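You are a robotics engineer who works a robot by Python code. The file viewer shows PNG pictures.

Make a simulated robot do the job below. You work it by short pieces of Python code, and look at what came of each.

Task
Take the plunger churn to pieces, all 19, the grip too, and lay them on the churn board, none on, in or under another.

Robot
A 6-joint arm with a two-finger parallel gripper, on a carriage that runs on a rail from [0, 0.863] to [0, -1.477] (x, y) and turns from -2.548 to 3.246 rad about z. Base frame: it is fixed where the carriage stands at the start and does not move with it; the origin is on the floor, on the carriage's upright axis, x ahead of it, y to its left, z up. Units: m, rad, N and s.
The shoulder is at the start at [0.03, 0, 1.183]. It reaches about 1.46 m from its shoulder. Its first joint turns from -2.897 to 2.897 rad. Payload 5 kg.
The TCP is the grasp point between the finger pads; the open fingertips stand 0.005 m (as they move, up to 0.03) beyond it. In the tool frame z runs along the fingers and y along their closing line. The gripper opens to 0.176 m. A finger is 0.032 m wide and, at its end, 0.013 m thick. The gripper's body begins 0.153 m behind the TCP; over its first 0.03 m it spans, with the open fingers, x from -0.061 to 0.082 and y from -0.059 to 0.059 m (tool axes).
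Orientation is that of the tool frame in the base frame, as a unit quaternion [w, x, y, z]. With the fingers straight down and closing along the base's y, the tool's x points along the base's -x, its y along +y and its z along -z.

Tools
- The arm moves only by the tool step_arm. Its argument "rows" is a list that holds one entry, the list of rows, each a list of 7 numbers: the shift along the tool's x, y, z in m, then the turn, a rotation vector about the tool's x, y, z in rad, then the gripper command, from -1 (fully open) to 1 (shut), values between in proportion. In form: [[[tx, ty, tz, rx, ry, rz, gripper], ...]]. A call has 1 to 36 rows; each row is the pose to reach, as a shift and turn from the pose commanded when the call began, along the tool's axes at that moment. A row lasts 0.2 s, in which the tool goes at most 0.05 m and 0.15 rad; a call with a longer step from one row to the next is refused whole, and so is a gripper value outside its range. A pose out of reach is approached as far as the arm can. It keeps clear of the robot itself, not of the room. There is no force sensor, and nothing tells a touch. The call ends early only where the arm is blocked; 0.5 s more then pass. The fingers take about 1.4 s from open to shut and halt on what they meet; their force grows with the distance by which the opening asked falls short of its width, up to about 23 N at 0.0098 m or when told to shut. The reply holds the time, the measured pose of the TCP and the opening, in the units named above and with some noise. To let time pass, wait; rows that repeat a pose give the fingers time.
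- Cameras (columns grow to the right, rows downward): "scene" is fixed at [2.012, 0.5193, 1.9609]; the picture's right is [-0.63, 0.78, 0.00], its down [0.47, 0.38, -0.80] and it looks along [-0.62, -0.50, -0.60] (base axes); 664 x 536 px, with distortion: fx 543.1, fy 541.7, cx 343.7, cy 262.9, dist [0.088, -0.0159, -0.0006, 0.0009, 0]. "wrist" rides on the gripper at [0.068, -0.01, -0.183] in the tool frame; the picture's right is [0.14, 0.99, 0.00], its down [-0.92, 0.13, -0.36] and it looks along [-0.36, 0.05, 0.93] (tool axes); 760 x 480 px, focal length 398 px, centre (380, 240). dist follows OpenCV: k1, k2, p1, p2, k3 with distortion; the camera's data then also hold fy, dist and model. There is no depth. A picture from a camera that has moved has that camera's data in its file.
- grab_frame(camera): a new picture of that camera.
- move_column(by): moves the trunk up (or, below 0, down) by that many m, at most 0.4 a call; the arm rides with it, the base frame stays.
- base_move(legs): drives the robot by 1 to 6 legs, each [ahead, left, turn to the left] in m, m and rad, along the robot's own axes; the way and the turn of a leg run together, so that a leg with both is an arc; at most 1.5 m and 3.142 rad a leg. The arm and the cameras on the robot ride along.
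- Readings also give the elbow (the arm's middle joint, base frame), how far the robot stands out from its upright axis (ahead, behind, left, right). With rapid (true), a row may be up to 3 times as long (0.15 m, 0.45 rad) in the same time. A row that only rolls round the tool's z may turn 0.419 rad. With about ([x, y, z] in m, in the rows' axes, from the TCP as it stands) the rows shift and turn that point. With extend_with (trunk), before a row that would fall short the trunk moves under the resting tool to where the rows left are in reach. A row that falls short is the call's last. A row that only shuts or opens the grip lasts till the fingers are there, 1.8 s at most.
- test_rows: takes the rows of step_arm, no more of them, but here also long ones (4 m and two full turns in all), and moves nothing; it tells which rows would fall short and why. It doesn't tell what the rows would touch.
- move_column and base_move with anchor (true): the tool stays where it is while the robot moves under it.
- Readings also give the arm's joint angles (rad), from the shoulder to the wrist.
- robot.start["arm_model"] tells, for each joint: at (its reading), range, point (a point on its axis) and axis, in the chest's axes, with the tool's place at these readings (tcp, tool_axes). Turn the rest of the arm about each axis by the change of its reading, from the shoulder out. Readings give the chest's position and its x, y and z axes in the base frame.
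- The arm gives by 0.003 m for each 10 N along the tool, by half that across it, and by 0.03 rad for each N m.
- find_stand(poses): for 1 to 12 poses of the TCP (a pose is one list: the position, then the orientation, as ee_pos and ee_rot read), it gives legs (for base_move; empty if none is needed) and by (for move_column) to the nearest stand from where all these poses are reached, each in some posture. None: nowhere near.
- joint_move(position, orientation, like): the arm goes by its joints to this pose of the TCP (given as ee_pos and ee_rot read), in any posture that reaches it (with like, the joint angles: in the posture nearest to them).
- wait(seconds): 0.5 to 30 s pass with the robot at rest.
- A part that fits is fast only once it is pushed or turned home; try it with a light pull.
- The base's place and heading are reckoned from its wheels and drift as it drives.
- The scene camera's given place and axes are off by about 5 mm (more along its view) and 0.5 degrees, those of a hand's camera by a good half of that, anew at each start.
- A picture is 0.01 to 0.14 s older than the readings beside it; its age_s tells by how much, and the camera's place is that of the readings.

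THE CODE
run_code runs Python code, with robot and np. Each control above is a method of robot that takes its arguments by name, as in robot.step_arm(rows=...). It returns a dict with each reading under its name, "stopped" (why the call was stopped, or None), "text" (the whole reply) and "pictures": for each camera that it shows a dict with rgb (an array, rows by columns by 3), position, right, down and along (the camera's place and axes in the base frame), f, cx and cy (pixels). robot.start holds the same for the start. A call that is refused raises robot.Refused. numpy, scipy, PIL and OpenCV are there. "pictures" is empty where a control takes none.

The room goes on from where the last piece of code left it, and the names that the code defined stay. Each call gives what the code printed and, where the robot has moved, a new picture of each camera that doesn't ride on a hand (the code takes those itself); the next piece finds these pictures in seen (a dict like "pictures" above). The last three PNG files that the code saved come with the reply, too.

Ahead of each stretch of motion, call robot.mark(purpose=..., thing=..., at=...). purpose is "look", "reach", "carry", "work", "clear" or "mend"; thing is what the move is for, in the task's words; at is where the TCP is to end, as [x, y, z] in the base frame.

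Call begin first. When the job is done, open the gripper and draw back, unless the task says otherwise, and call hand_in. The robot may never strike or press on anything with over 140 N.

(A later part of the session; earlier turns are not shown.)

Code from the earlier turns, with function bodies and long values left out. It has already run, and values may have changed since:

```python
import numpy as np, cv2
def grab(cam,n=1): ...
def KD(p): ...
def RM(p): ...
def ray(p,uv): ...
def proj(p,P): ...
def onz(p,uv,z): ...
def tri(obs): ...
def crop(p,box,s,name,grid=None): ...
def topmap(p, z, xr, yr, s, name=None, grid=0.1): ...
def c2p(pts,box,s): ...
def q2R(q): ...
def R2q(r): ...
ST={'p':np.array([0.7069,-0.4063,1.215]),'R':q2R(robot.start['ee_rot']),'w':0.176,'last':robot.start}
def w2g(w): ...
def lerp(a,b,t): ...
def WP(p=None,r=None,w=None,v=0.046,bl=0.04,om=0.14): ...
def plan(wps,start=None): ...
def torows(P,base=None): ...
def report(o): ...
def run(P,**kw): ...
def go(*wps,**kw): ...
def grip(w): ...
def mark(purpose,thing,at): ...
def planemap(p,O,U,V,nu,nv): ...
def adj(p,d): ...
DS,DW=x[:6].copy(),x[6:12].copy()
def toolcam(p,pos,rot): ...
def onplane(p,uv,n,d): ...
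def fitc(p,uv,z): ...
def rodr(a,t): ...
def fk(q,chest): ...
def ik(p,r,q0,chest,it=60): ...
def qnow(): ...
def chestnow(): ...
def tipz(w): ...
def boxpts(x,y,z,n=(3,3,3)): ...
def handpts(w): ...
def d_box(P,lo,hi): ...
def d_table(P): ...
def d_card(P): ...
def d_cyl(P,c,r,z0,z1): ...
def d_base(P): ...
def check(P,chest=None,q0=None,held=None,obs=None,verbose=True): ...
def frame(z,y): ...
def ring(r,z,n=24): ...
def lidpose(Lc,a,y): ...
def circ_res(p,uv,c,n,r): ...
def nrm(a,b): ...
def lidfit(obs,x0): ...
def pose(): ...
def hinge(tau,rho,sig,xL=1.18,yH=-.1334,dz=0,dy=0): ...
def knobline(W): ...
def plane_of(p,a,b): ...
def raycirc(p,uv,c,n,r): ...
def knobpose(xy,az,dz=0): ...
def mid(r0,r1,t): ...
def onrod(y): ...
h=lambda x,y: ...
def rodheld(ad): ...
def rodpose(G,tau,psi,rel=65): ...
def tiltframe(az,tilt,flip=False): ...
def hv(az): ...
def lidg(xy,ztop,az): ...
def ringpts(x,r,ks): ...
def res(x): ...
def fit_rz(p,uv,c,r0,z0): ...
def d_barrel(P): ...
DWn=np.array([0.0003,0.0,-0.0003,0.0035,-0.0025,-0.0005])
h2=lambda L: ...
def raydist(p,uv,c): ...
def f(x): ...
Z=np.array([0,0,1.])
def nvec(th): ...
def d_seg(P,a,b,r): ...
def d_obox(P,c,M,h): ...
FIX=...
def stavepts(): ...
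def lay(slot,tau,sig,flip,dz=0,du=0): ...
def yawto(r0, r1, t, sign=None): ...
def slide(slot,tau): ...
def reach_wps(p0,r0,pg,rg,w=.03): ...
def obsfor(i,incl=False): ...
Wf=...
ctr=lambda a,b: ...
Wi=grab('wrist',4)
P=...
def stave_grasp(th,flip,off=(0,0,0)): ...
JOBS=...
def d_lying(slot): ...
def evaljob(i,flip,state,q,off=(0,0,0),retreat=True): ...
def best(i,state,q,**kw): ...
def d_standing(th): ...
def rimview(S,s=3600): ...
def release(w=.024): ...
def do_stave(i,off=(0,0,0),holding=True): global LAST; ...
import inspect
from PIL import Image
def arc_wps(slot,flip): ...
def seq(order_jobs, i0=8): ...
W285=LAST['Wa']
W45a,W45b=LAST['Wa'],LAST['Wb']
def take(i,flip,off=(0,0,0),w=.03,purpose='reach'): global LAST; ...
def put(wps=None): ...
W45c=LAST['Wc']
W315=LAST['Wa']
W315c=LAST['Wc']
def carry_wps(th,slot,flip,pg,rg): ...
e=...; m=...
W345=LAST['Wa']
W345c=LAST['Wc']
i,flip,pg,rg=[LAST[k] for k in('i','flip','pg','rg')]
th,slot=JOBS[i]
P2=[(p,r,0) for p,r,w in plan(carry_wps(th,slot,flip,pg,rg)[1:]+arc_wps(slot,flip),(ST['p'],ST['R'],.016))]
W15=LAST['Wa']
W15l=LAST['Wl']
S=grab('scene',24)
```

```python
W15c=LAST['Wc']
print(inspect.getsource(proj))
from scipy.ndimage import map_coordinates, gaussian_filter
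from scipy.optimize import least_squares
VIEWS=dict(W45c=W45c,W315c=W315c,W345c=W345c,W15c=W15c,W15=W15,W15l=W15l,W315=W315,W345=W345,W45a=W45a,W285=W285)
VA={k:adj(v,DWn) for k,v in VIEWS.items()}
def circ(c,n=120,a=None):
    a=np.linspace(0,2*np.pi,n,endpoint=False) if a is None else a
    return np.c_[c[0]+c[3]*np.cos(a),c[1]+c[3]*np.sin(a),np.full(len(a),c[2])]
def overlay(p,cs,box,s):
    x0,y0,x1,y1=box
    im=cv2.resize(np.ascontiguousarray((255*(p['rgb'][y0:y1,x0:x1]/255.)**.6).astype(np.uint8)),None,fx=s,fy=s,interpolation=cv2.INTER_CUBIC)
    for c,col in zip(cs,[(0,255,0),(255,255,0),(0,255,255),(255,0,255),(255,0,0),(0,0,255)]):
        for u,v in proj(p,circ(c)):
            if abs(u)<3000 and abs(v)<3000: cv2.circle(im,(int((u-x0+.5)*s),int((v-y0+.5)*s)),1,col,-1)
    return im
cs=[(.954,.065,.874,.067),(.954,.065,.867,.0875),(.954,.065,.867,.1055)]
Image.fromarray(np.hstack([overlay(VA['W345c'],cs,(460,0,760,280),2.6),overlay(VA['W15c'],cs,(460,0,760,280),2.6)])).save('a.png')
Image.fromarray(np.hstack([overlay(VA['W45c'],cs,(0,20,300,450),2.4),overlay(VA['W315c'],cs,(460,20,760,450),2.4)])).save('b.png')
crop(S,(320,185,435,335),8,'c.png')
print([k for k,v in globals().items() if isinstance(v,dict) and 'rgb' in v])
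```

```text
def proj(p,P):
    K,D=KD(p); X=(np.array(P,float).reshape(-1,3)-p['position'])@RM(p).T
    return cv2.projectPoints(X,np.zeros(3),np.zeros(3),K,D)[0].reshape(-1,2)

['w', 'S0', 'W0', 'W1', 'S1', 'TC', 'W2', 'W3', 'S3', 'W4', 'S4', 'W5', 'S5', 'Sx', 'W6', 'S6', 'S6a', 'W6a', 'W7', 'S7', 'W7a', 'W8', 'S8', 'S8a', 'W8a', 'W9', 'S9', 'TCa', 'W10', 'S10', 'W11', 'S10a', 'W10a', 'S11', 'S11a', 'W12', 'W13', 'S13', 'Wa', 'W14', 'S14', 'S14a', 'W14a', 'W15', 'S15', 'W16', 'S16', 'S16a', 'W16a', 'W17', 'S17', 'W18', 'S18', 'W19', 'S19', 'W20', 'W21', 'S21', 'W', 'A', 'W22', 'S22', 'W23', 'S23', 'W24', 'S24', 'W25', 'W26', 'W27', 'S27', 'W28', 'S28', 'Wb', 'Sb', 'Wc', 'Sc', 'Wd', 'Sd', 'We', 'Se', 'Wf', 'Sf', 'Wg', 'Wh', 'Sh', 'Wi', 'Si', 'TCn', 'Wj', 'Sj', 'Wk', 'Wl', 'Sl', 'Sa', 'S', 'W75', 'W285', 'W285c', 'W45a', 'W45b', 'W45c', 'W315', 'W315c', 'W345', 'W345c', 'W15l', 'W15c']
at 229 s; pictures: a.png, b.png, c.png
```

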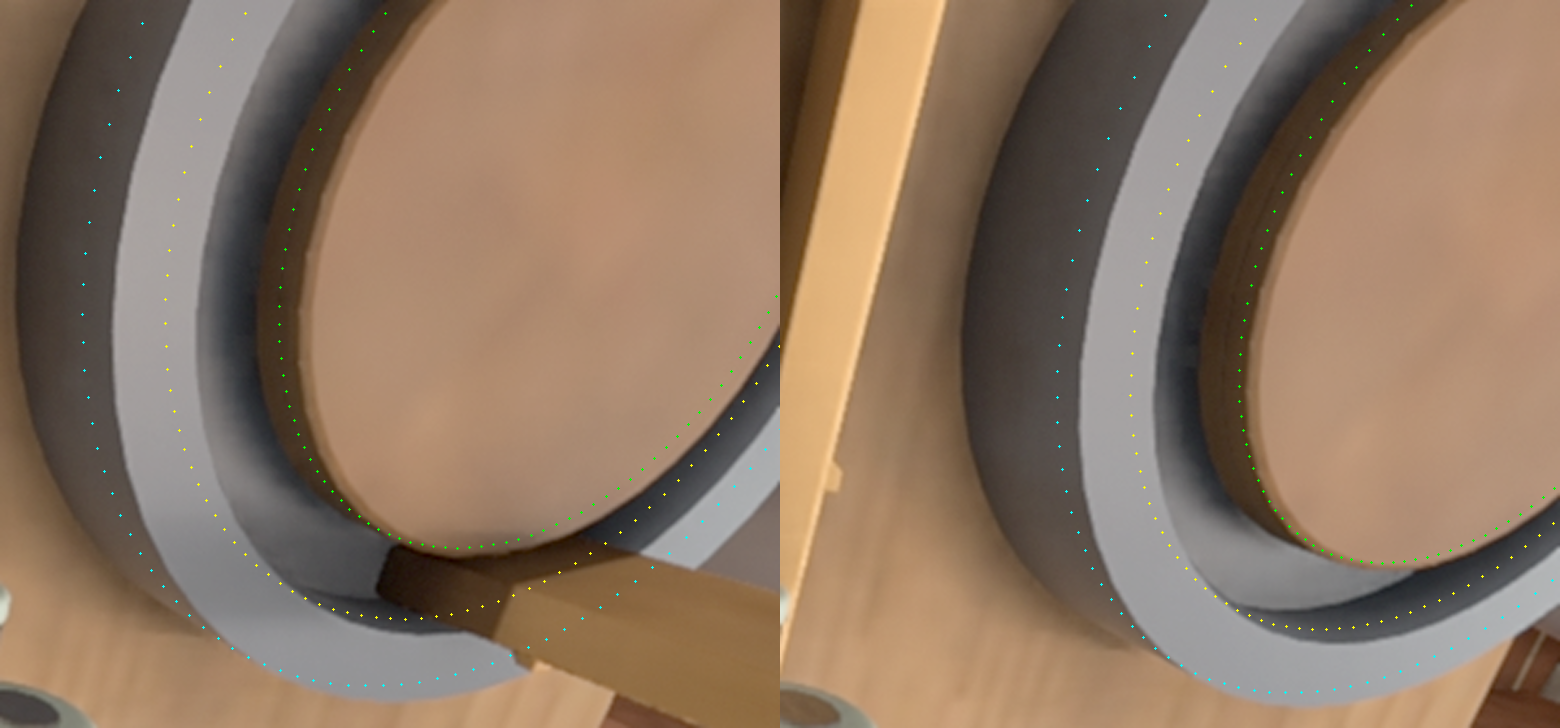

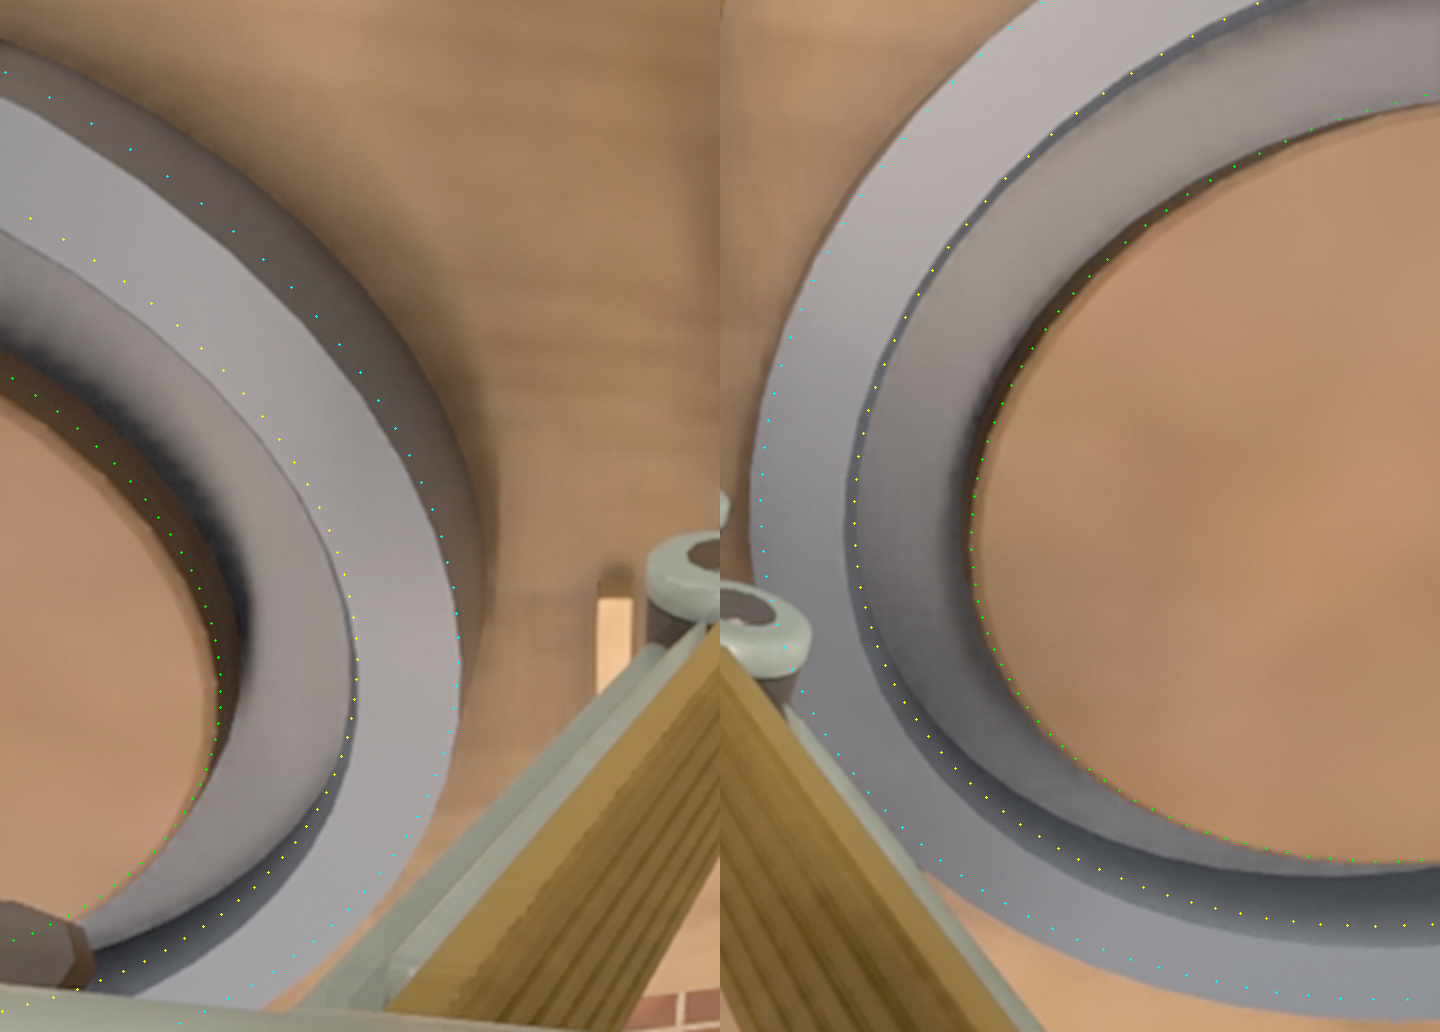

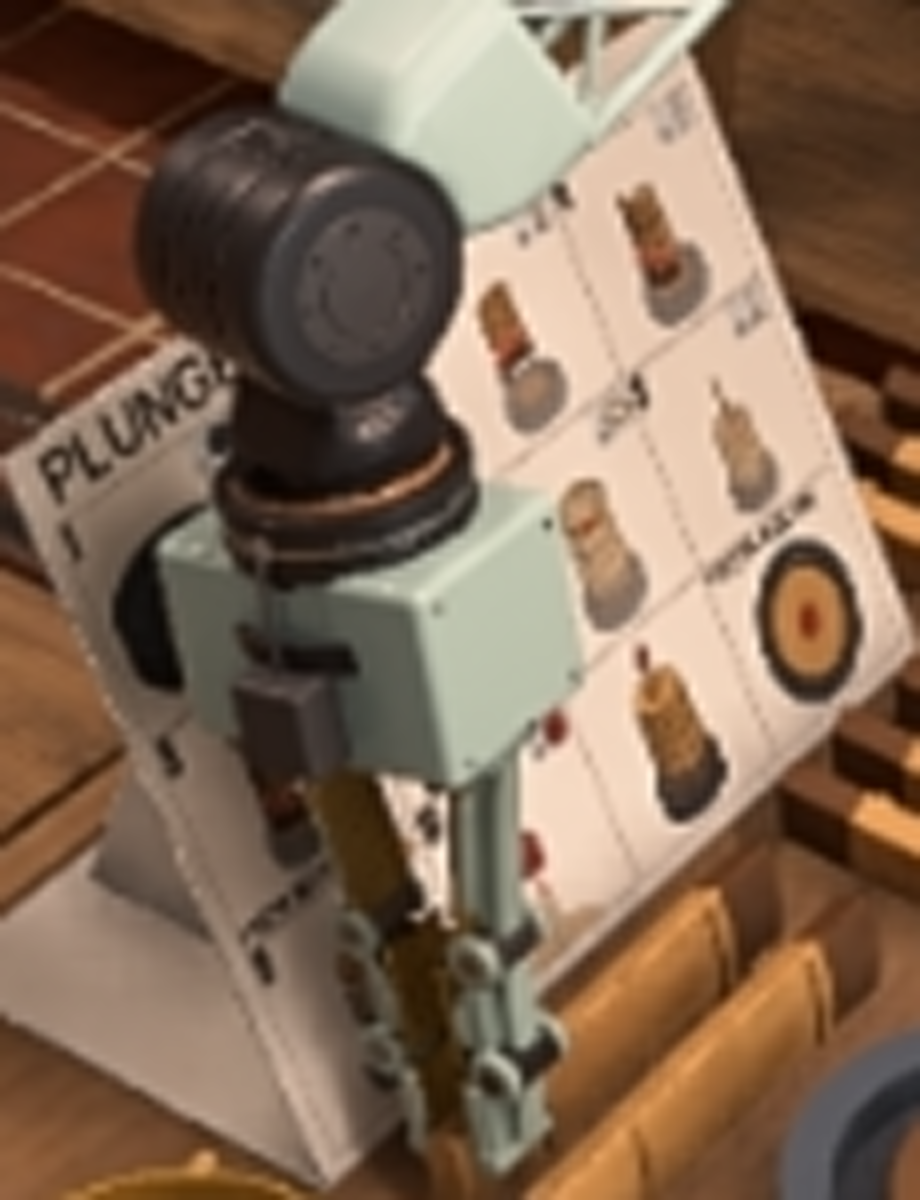

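```python
def px(L,x0,y0,s,dx=0): 
    L=np.array(L,float); return np.c_[x0+(L[:,0]-dx)/s-.5,y0+L[:,1]/s-.5]
E={'top':{'W345c':px([(440,0),(375,80),(330,170),(305,250),(299,350),(315,440),(360,515),(460,555),(560,543),(650,490),(720,420),(779,328)],460,0,2.6),
 'W15c':px([(1457,0),(1400,55),(1330,130),(1280,225),(1252,315),(1248,410),(1270,495),(1315,548),(1400,571),(1480,550),(1559,500)],460,0,2.6,780),
 'W45c':px([(0,395),(60,440),(120,495),(170,565),(205,640),(218,720),(205,790),(160,865),(90,918)],0,20,2.4),
 'W315c':px([(1439,105),(1340,128),(1240,172),(1140,240),(1060,320),(1000,420),(972,530),(985,650),(1040,740),(1130,808),(1250,850),(1400,864)],460,20,2.4,720)},
 'bot':{'W345c':px([(370,0),(310,90),(272,200),(257,310),(265,410),(300,480)],460,0,2.6),
 'W15c':px([(1385,0),(1310,70),(1245,170),(1208,280),(1199,380),(1220,470),(1265,525)],460,0,2.6,780),
 'W45c':px([(0,350),(70,395),(140,462),(200,545),(235,630),(238,700)],0,20,2.4)},
 'rin':{'W345c':px([(295,0),(245,90),(210,200),(196,330),(205,450),(250,555),(330,615),(440,632),(665,540),(730,470),(779,402)],460,0,2.6),
 'W15c':px([(1305,0),(1240,90),(1185,210),(1157,340),(1156,440),(1185,550),(1250,622),(1340,643),(1450,618),(1559,548)],460,0,2.6,780),
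 'W45c':px([(0,230),(100,295),(200,375),(280,465),(335,570),(357,680),(345,780),(290,880),(200,960),(135,995)],0,20,2.4),
 'W315c':px([(1245,0),(1140,65),(1030,150),(940,255),(875,380),(846,510),(855,640),(910,770),(1010,860),(1150,920),(1300,945),(1439,945)],460,20,2.4,720)},
 'rout':{'W345c':px([(192,0),(150,100),(122,220),(113,340),(125,470),(170,580),(250,668),(390,703),(520,675),(710,568),(779,487)],460,0,2.6),
 'W15c':px([(1210,0),(1150,100),(1103,230),(1080,370),(1088,510),(1130,620),(1200,688),(1300,709),(1420,685),(1559,607)],460,0,2.6,780),
 'W45c':px([(0,97),(100,155),(200,225),(300,320),(380,430),(440,560),(462,680),(445,800),(400,880),(330,960),(265,1010)],0,20,2.4),
 'W315c':px([(1035,0),(940,90),(850,205),(785,335),(750,490),(930,878),(1060,955),(1200,1000),(1380,1020)],460,20,2.4,720)}}
# disc outline in the views from above, by colour
def discedge(p,c):
    a=np.linspace(0,2*np.pi,72,endpoint=False);im=p['rgb'].astype(float);f=gaussian_filter((im[...,0]-im[...,2])/(im.sum(2)+30),.6);out=[]
    for t in a:
        rr=np.linspace(c[3]-.007,c[3]+.007,57);uv=proj(p,np.c_[c[0]+rr*np.cos(t),c[1]+rr*np.sin(t),np.full(57,c[2])])
        if uv.min()<1 or uv[:,0].max()>758 or uv[:,1].max()>478: continue
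        v=map_coordinates(f,uv[:,::-1].T,order=1);g=map_coordinates(im.sum(2),uv[:,::-1].T,order=1)
        if v[:6].mean()>.16 and abs(v[-6:].mean())<.06 and g[-6:].mean()<340:
            k=np.argmax(v<(v[:6].mean()+v[-6:].mean())/2);out.append(uv[k])
    return np.array(out)
for k in('W15','W15l','W315','W345','W45a','W285'): E['top'][k]=discedge(VA[k],(.954,.065,.878,.067));print(k,len(E['top'][k]))
def res(x,views):
    cx,cy,zt,rd,zb,zr,ri,ro=x[:8];D=x[8:].reshape(-1,2);o=[]
    for nm,(z,r) in dict(top=(zt,rd),bot=(zb,rd),rin=(zr,ri),rout=(zr,ro)).items():
        for k,uv in E[nm].items():
            P=onz(VA[k],uv,z)[:,:2]+D[views.index(k)];o.append((np.hypot(P[:,0]-cx,P[:,1]-cy)-r)/.0004*(1 if k.endswith('c') else .5))
    return np.r_[np.concatenate(o),D.ravel()/.0012]
views=list(E['top']);f=least_squares(res,np.r_[.954,.065,.878,.067,.86,.874,.0875,.1055,np.zeros(2*len(views))],args=(views,),loss='soft_l1',x_scale=.001)
print('cx,cy,zt,rd,zb,zr,ri,ro',f.x[:8].round(4),'rms',np.sqrt(np.mean(f.fun**2)).round(2));print(dict(zip(views,(f.x[8:].reshape(-1,2)*1000).round(1).tolist())))
ims=[k for k in ['W0','W2','W3','W13','W19','W22','W25','Wd','We','Wf','Wh','Wk'] ]
Image.fromarray(np.vstack([np.hstack([cv2.resize(globals()[k]['rgb'],(380,240),interpolation=cv2.INTER_AREA) for k in ims[i:i+4]]) for i in(0,4,8)])).save('a.png')
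```

```text
W15 49
W15l 51
W315 43
W345 39
W45a 46
W285 34
cx,cy,zt,rd,zb,zr,ri,ro [0.9541 0.0656 0.877  0.0662 0.8633 0.8735 0.0874 0.1053] rms 1.38
{'W345c': [-2.1, -1.7], 'W15c': [-1.4, 1.0], 'W45c': [1.4, -2.0], 'W315c': [2.1, 1.6], 'W15': [0.5, 0.5], 'W15l': [0.5, 1.4], 'W315': [-0.0, -0.5], 'W345': [0.5, -0.2], 'W45a': [-0.2, -0.1], 'W285': [-2.6, -0.3]}
at 229 s; pictures: a.png
```

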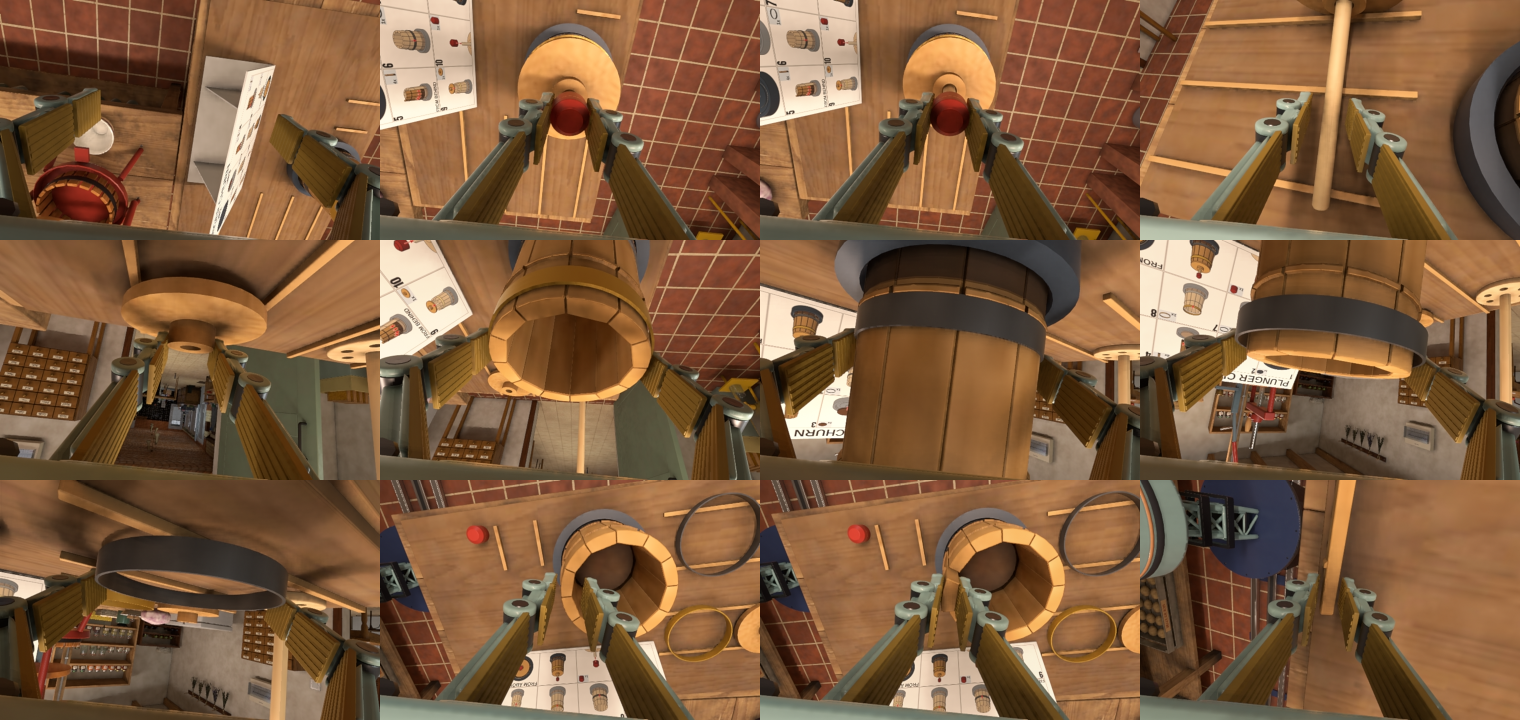

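```python
DC=np.array([.9541,.0656]); RD=frame([0,0,-1],[1,1,0]); WD=.139
O=obsfor(12); O['base']=d_cyl(*([DC,.1053,.83,.877] if False else [])) if False else FIX['base']
u=ST['p']+ST['R'].apply([0,0,-.07]); hov=np.r_[DC,.908]
Wp=[WP(u,v=.03,bl=.03),WP([1.0,-.05,.965],mid(ST['R'],RD,.5),w=.075,bl=.04),WP(np.r_[DC,.95],RD,w=WD,bl=.035),WP(hov,v=.025)]
P=plan(Wp,(ST['p'],ST['R'],.024)); Q,m,e=check(P,obs=O)
assert e<1e-3 and all(d>.008 or k==0 for (d,k) in m.values())
release()
mark('reach','the bottom of the churn',np.r_[DC,.882]); run(plan(Wp))
Wh1=grab('wrist',4); Sh1=grab('scene',16)
Image.fromarray(overlay(adj(Wh1,DWn),[(*DC,.877,.0662),(*DC,.8735,.0874),(*DC,.8735,.1053)],(0,0,760,480),2)).save('w.png')
crop(Sh1,(405,270,545,385),9,'a.png',10)
```

```text
Traceback (most recent call last):
  File "code89", line 5, in <module>
    P=plan(Wp,(ST['p'],ST['R'],.024)); Q,m,e=check(P,obs=O)
                                             ~~~~~^^^^^^^^^
  File "code14", line 36, in check
    d=f(X).min()-rad
      ~^^^
  File "code37", line 11, in <lambda>
    OBS2=dict(OBS,rod=lambda P:d_cyl(P,RD,.009,ZB,1.118))
                               ~~~~~^^^^^^^^^^^^^^^^^^^^
  File "code14", line 21, in d_cyl
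    d=np.c_[np.hypot(P[:,0]-c[0],P[:,1]-c[1])-r,np.maximum(z0-P[:,2],P[:,2]-z1)]; return np.linalg.norm(np.maximum(d,0),axis=1)+np.minimum(d.max(1),0)
                            ~^^^
TypeError: Single rotation is not subscriptable.
at 229 s; pictures: none, as the robot has not moved
```

```python
RD=np.array([1.363,.0915]); RDISC=frame([0,0,-1],[1,1,0])
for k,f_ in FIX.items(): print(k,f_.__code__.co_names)
Wp=[WP(u,v=.03,bl=.03),WP([1.0,-.05,.965],mid(ST['R'],RDISC,.5),w=.075,bl=.04),WP(np.r_[DC,.95],RDISC,w=WD,bl=.035),WP(hov,v=.025)]
P=plan(Wp,(ST['p'],ST['R'],.024)); Q,m,e=check(P,obs=O)
```

```text
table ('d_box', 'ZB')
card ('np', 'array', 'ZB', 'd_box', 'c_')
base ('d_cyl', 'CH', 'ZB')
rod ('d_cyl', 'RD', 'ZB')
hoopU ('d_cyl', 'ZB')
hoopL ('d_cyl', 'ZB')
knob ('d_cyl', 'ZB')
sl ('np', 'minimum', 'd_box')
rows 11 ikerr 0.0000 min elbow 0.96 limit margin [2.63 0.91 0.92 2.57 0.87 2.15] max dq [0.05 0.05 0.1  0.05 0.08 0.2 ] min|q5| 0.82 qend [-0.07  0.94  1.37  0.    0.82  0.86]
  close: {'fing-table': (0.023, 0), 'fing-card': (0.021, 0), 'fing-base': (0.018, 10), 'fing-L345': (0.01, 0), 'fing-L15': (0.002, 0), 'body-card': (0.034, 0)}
at 229 s; pictures: none, as the robot has not moved
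```

```python
release()
mark('reach','the bottom of the churn',np.r_[DC,.882]); run(plan(Wp))
Wh1=grab('wrist',4); Sh1=grab('scene',16)
Image.fromarray(overlay(adj(Wh1,DWn),[(*DC,.877,.0662),(*DC,.8735,.0874),(*DC,.8735,.1053)],(0,0,760,480),2)).save('w.png')
crop(Sh1,(370,270,545,385),8,'a.png',10)
```

```text
t 229.8 pos [1.04, -0.1357, 0.8738] err [ 0.0009  0.0016 -0.0014] roterr [0.0011 0.0033 0.0058] w 0.024 q [0.218, 1.154, 0.0, 0.97, 0.291, 1.096, -0.365] trunk [-0.15, 0.2] stopped None
t 232.4 pos [0.9539, 0.0662, 0.9072] err [-0.0002  0.0006 -0.0008] roterr [-0.0026 -0.0011  0.0014] w 0.1391 q [-0.072, 0.942, 0.0, 1.379, 0.0, 0.819, 0.857] trunk [-0.15, 0.2] stopped None
at 232 s; pictures: scene, w.png, a.png
```

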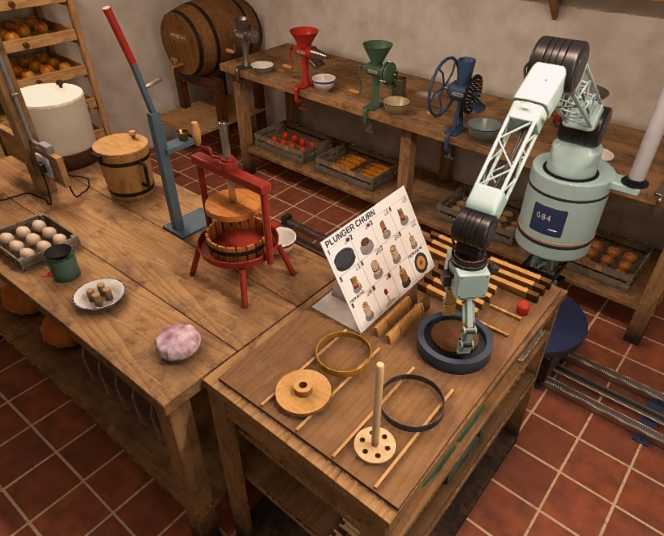

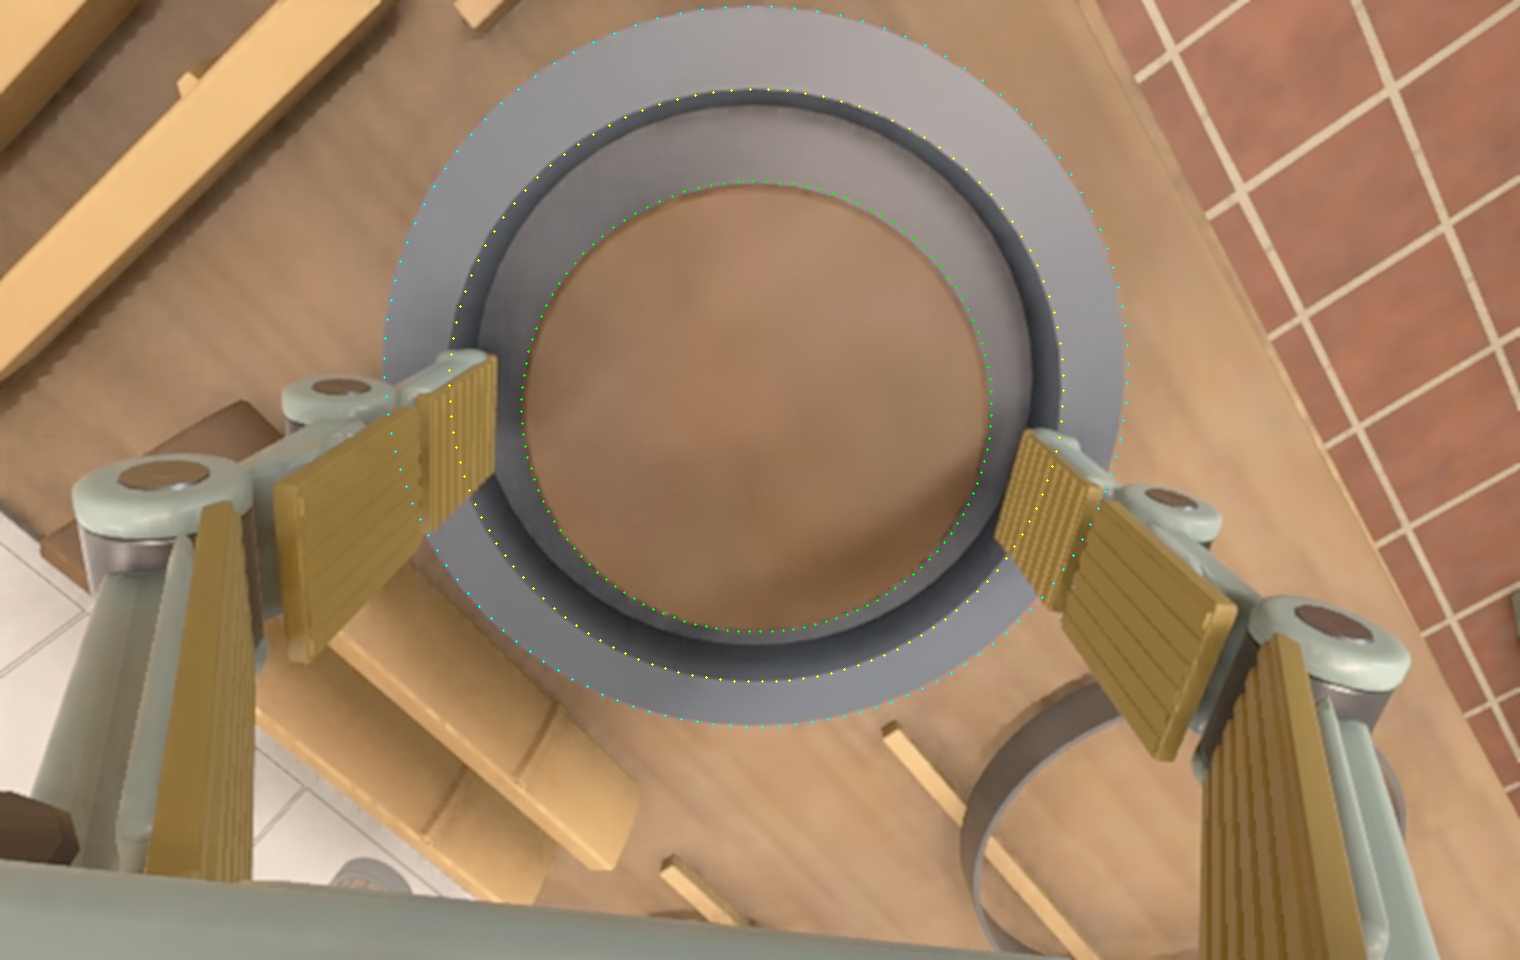

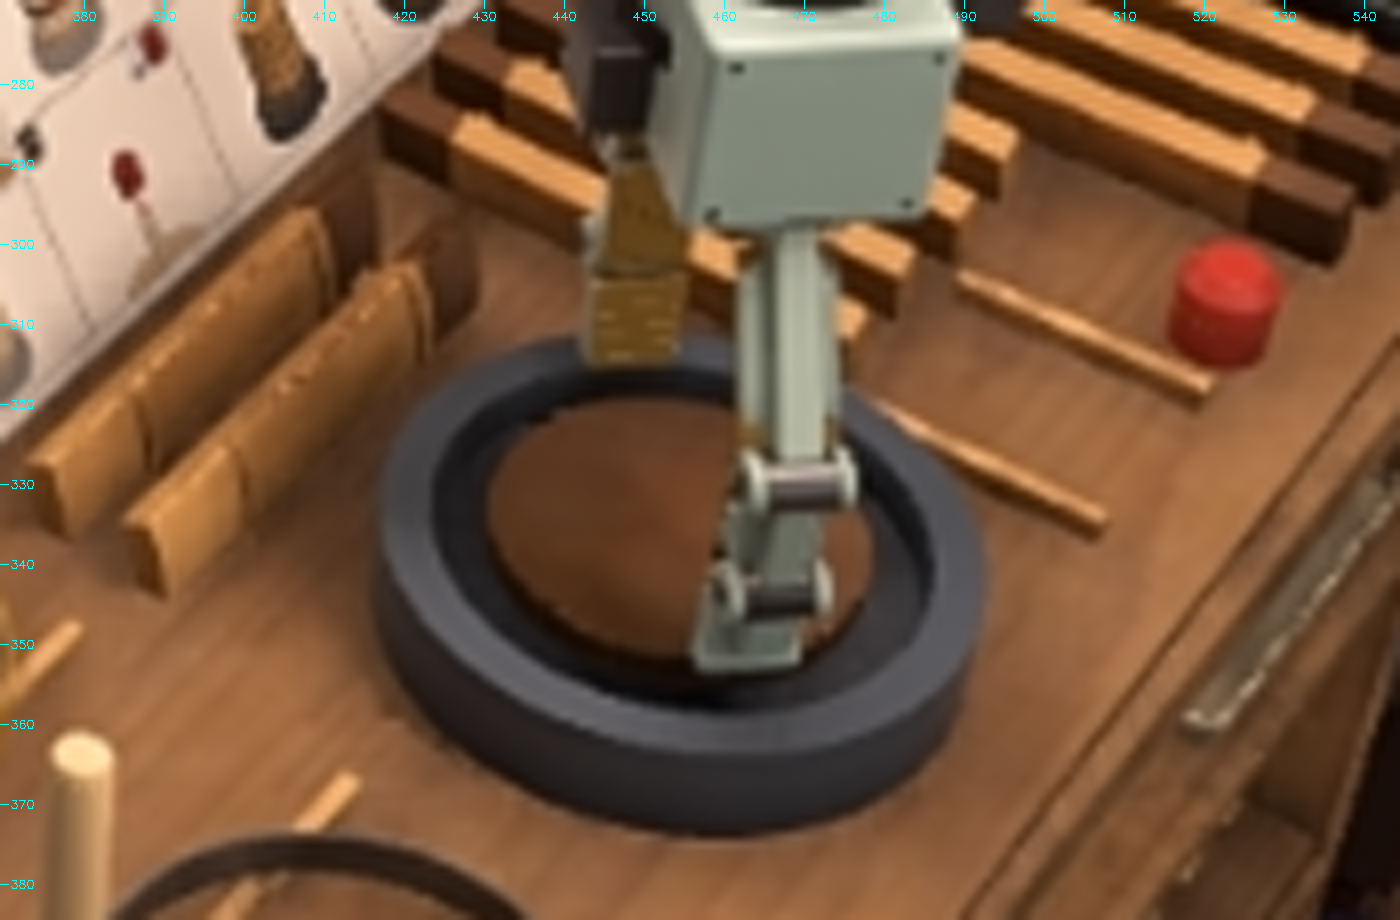

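```python
A=adj(Wh1,DWn); tips=np.array([(496,357),(495,474),(1027,431),(994,540)])/2-.5
ax=np.array([1,1])/2**.5; bx=np.array([-1,1])/2**.5
for z in(.890,.892,.894,.896):
    T=onz(A,tips,z)[:,:2]-DC; print(z,'along closing',(T@ax).round(4),'across',(T@bx).round(4),'gap %.4f'%((T@ax)[2:].mean()-(T@ax)[:2].mean()))
e_=discedge(A,(*DC,.877,.0662)); P_=onz(A,e_,.877)[:,:2]
g=least_squares(lambda x:(np.hypot(*(P_-x[:2]).T)-x[2])/.0003,[*DC,.066],loss='soft_l1'); print(len(e_),g.x.round(4))
# the grip, the slats and the stave ends, for the disc's place
B=adj(Wi,DWn) if 'Wi' in globals() else None
crop(Wf,(120,40,480,240),4,'w.png',20)
Sa_=adj(Sh1,DS); print(DS)
```

```text
0.89 along closing [-0.0697 -0.0693  0.0707  0.0699] across [ 0.0145 -0.0179  0.0141 -0.0185] gap 0.1398
0.892 along closing [-0.0691 -0.0687  0.0699  0.0691] across [ 0.0151 -0.017   0.0146 -0.0176] gap 0.1384
0.894 along closing [-0.0685 -0.0682  0.0691  0.0683] across [ 0.0156 -0.0162  0.0152 -0.0168] gap 0.1371
0.896 along closing [-0.0679 -0.0676  0.0683  0.0675] across [ 0.0162 -0.0153  0.0157 -0.0159] gap 0.1357
68 [0.954  0.0649 0.0659]
[-0.0005 -0.0084  0.0008  0.007  -0.0011  0.0092]
at 232 s; pictures: w.png
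```

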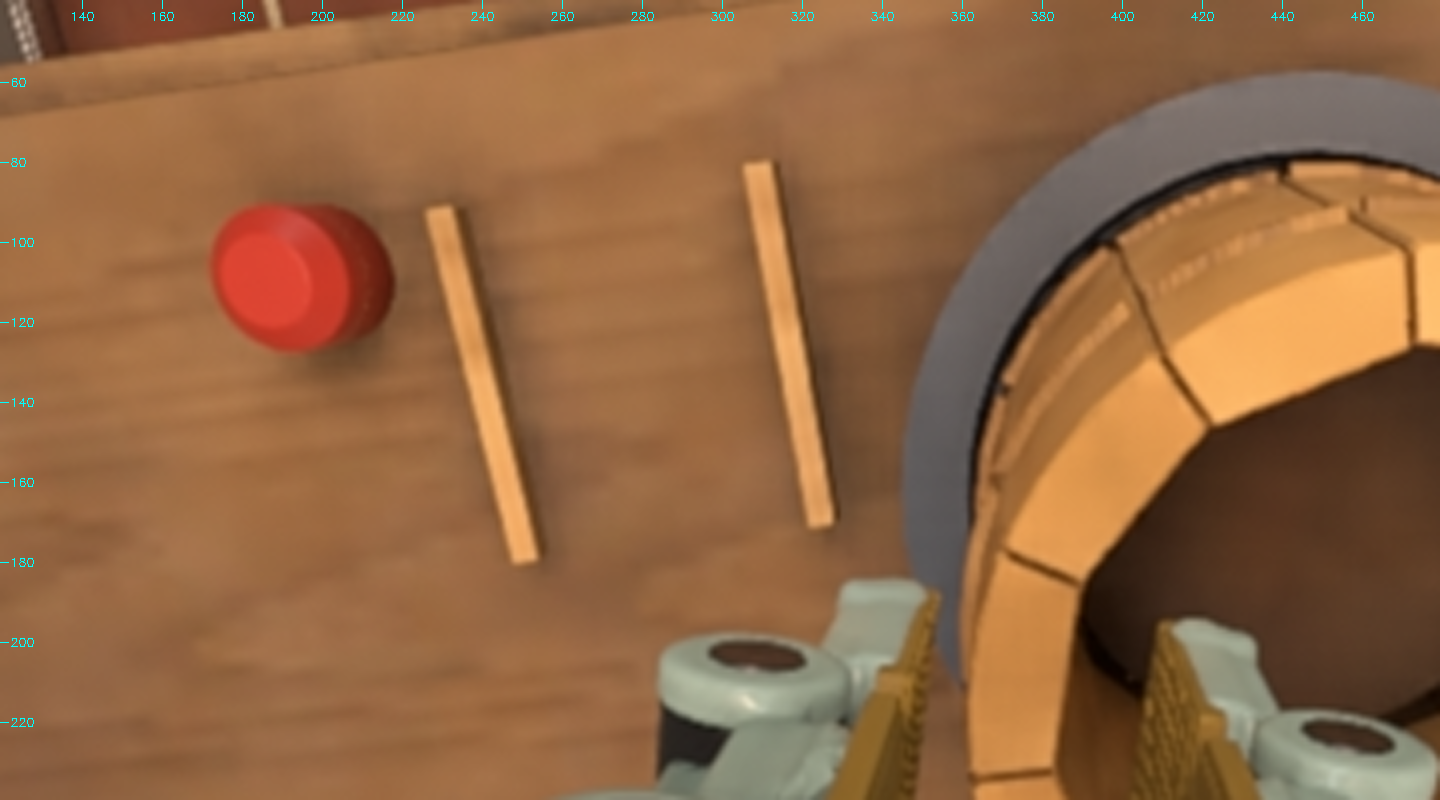

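```python
F_=adj(Wf,DWn)
print('slat1',onz(F_,[(229.5,91.5),(250.5,179.5)],.845).round(4)[:,:2].tolist(),'slat2',onz(F_,[(309,80),(324.5,170.5)],.845).round(4)[:,:2].tolist())
kb=onz(F_,[(202,90.5),(212,97),(218,110),(215,119),(208,124)],.836)[:,:2];print('grip foot',kb.round(4).tolist())
print('board edge',onz(F_,[(125,67),(240,51),(300,42)],.833).round(4)[:,:2].tolist())
gd=np.r_[DC-.001*ax+.001*bx,.8835]
mark('reach','the bottom of the churn',gd); o=run(plan([WP(gd,v=.011)]))
if o['ee_pos'][2]-ST['p'][2]>.002: raise RuntimeError('finger landed on something')
Wd1=grab('wrist',2)
o=grip(0); Wd2=grab('wrist',2)
assert .125<o['width']<.136
mark('work','the bottom of the churn',gd+Z*.03); o=run(plan([WP(gd+Z*.03,w=0,v=.008)]))
Wd3=grab('wrist',4); Sd3=grab('scene',16)
Image.fromarray(np.vstack([Wd2['rgb'],Wd3['rgb']])).resize((1064,1344),Image.BICUBIC).save('w.png')
crop(Sd3,(405,280,545,385),9,'a.png',10)
```

```text
slat1 [[0.7277, 0.1644], [0.7281, 0.0658]] slat2 [[0.8173, 0.1657], [0.8178, 0.067]]
grip foot [[0.6931, 0.1693], [0.7026, 0.1613], [0.7058, 0.1469], [0.6997, 0.1377], [0.69, 0.1332]]
board edge [[0.6114, 0.2035], [0.7448, 0.2038], [0.8119, 0.2047]]
t 233.5 pos [0.9539, 0.0655, 0.8833] err [ 0.0012 -0.0001 -0.0002] roterr [0.0026 0.0011 0.0014] w 0.1387 q [-0.07, 0.965, 0.0, 1.386, 0.002, 0.789, 0.853] trunk [-0.15, 0.2] stopped None
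t 234.5 pos [0.9529, 0.0669, 0.8823] err [ 0.0002  0.0013 -0.0012] roterr [0.     0.     0.0014] w 0.132 q [-0.072, 0.965, 0.0, 1.388, 0.0, 0.787, 0.855] trunk [-0.15, 0.2] stopped None
t 235.9 pos [0.952, 0.0661, 0.9135] err [-0.0007  0.0005  0.    ] roterr [0.0026 0.0011 0.0014] w 0.132 q [-0.072, 0.934, 0.0, 1.382, 0.0, 0.822, 0.855] trunk [-0.15, 0.2] stopped None
at 236 s; pictures: scene, w.png, a.png
```

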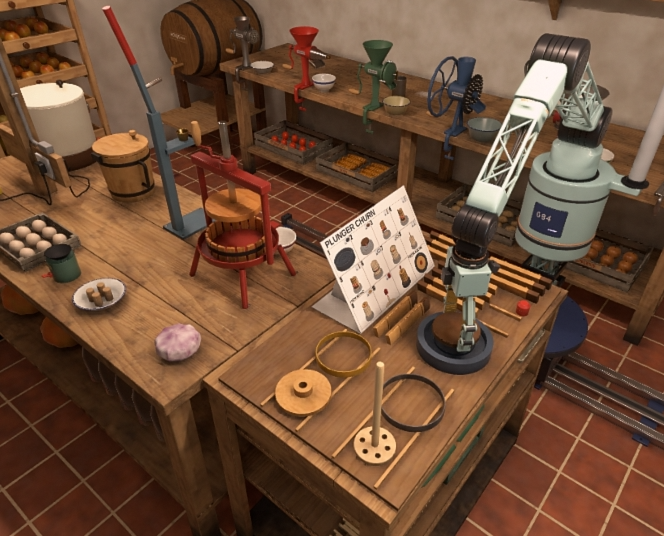

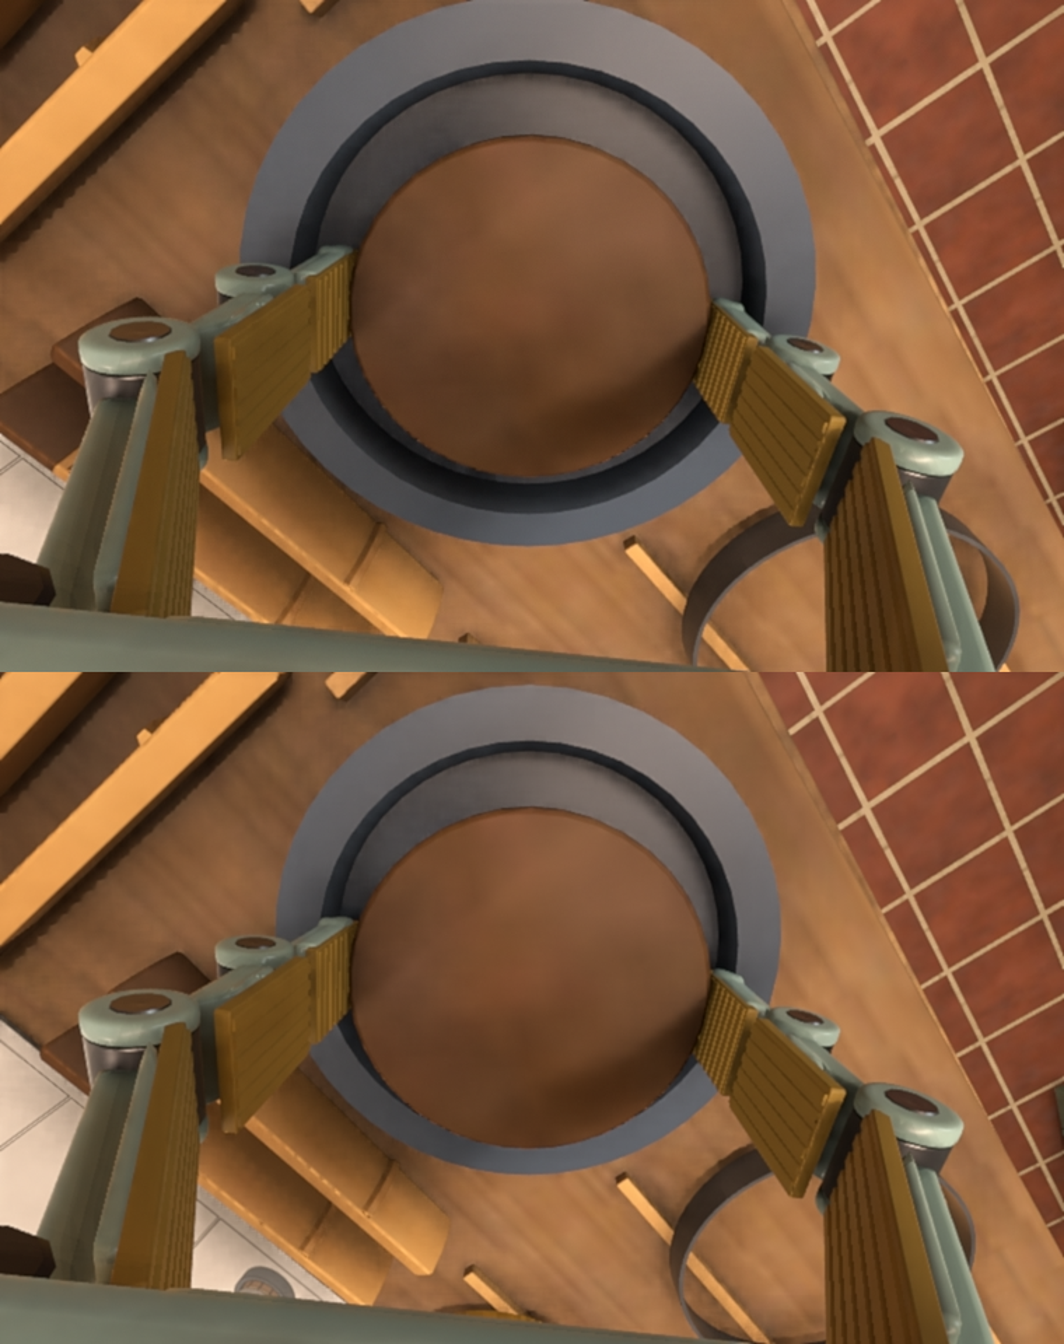

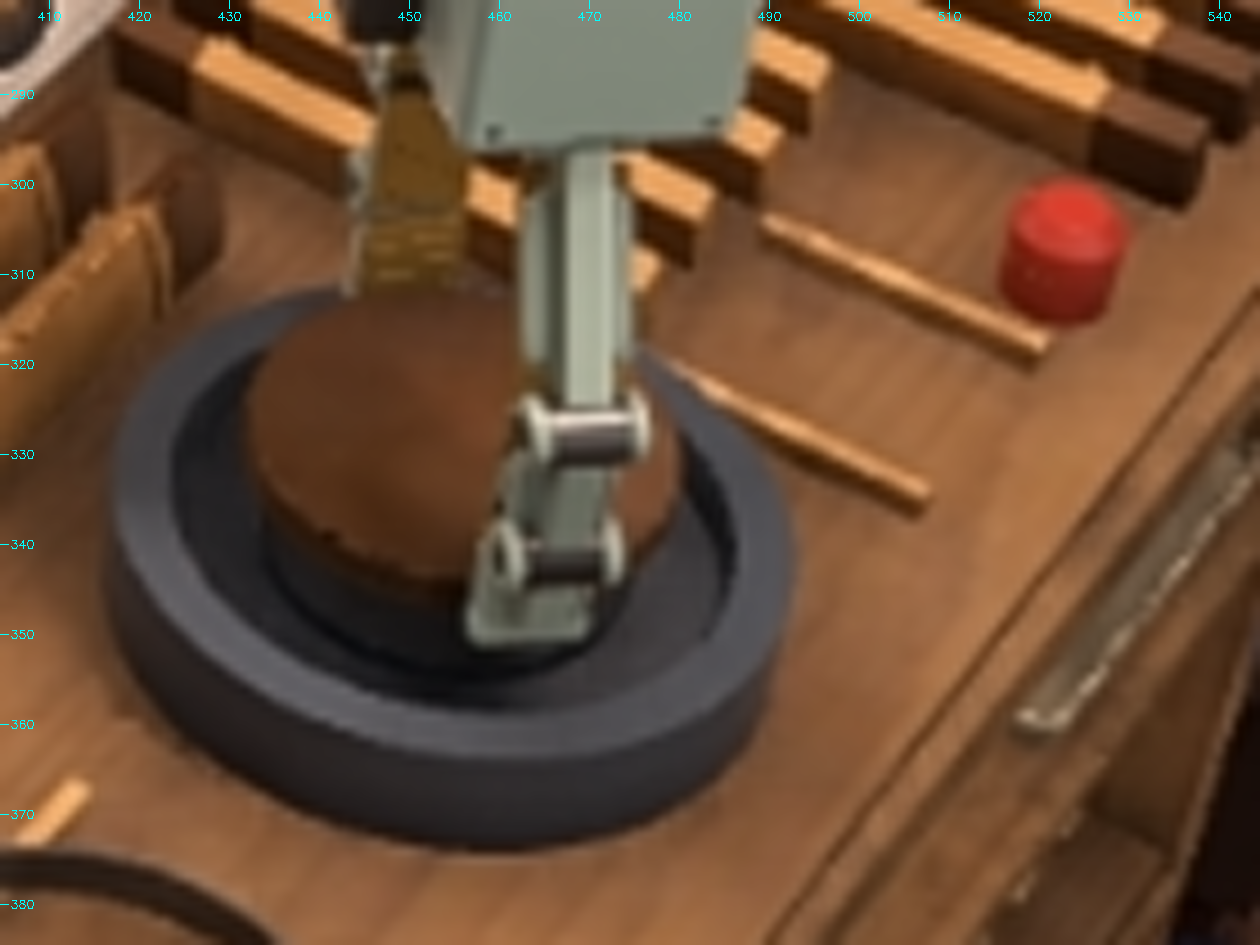

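```python
DT=np.array([.7805,.131]); gt=np.r_[DT-[.0014,-.0003],.865]
Wp=[WP(gd+Z*.055,w=0,v=.025,bl=.02),WP(np.r_[gt[:2],.935],v=.04,bl=.03),WP(np.r_[gt[:2],.885],v=.02)]
P=plan(Wp); held=RDISC.inv().apply(np.vstack([circ((*DC,z,.0662),36) for z in(.8633,.877)])-gd)
Q,m,e=check([(p,r,.132) for p,r,w in P]+[(gt,RDISC,.14)],obs=O,held=held)
assert e<1e-3
mark('carry','the bottom of the churn',gt); run(P)
Wd4=grab('wrist',4); Sd4=grab('scene',16)
A=adj(Wd4,DWn)
Image.fromarray(overlay(A,[(*DT,.845,.0662),(*DT,.877+.885-.8835,.0662)],(0,0,760,480),2)).save('w.png')
crop(Sd4,(405,270,555,385),9,'a.png',10)
```

```text
rows 10 ikerr 0.0000 min elbow 1.38 limit margin [2.69 1.13 0.72 2.86 1.17 2.04] max dq [0.02 0.04 0.1  0.   0.06 0.02] min|q5| 0.48 qend [-0.17  0.81  1.85  0.    0.48  0.96]
  close: {'fing-table': (0.017, 9), 'fing-base': (0.035, 0), 'fing-sl': (0.005, 9), 'fing-L75': (0.039, 9), 'fing-L285': (0.013, 9), 'fing-L45': (0.019, 9), 'held-table': (0.012, 9), 'held-base': (0.014, 7), 'held-knob': (0.013, 8), 'held-sl': (-0.0, 9), 'held-L285': (0.032, 8), 'held-L45': (0.015, 8), 'held-L315': (0.015, 9)}
t 238.2 pos [0.7782, 0.1331, 0.8849] err [-0.0009  0.0018 -0.0001] roterr [0.0026 0.0011 0.0014] w 0.132 q [-0.175, 0.791, 0.0, 1.845, 0.002, 0.504, 0.956] trunk [-0.15, 0.2] stopped None
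at 238 s; pictures: scene, w.png, a.png
```

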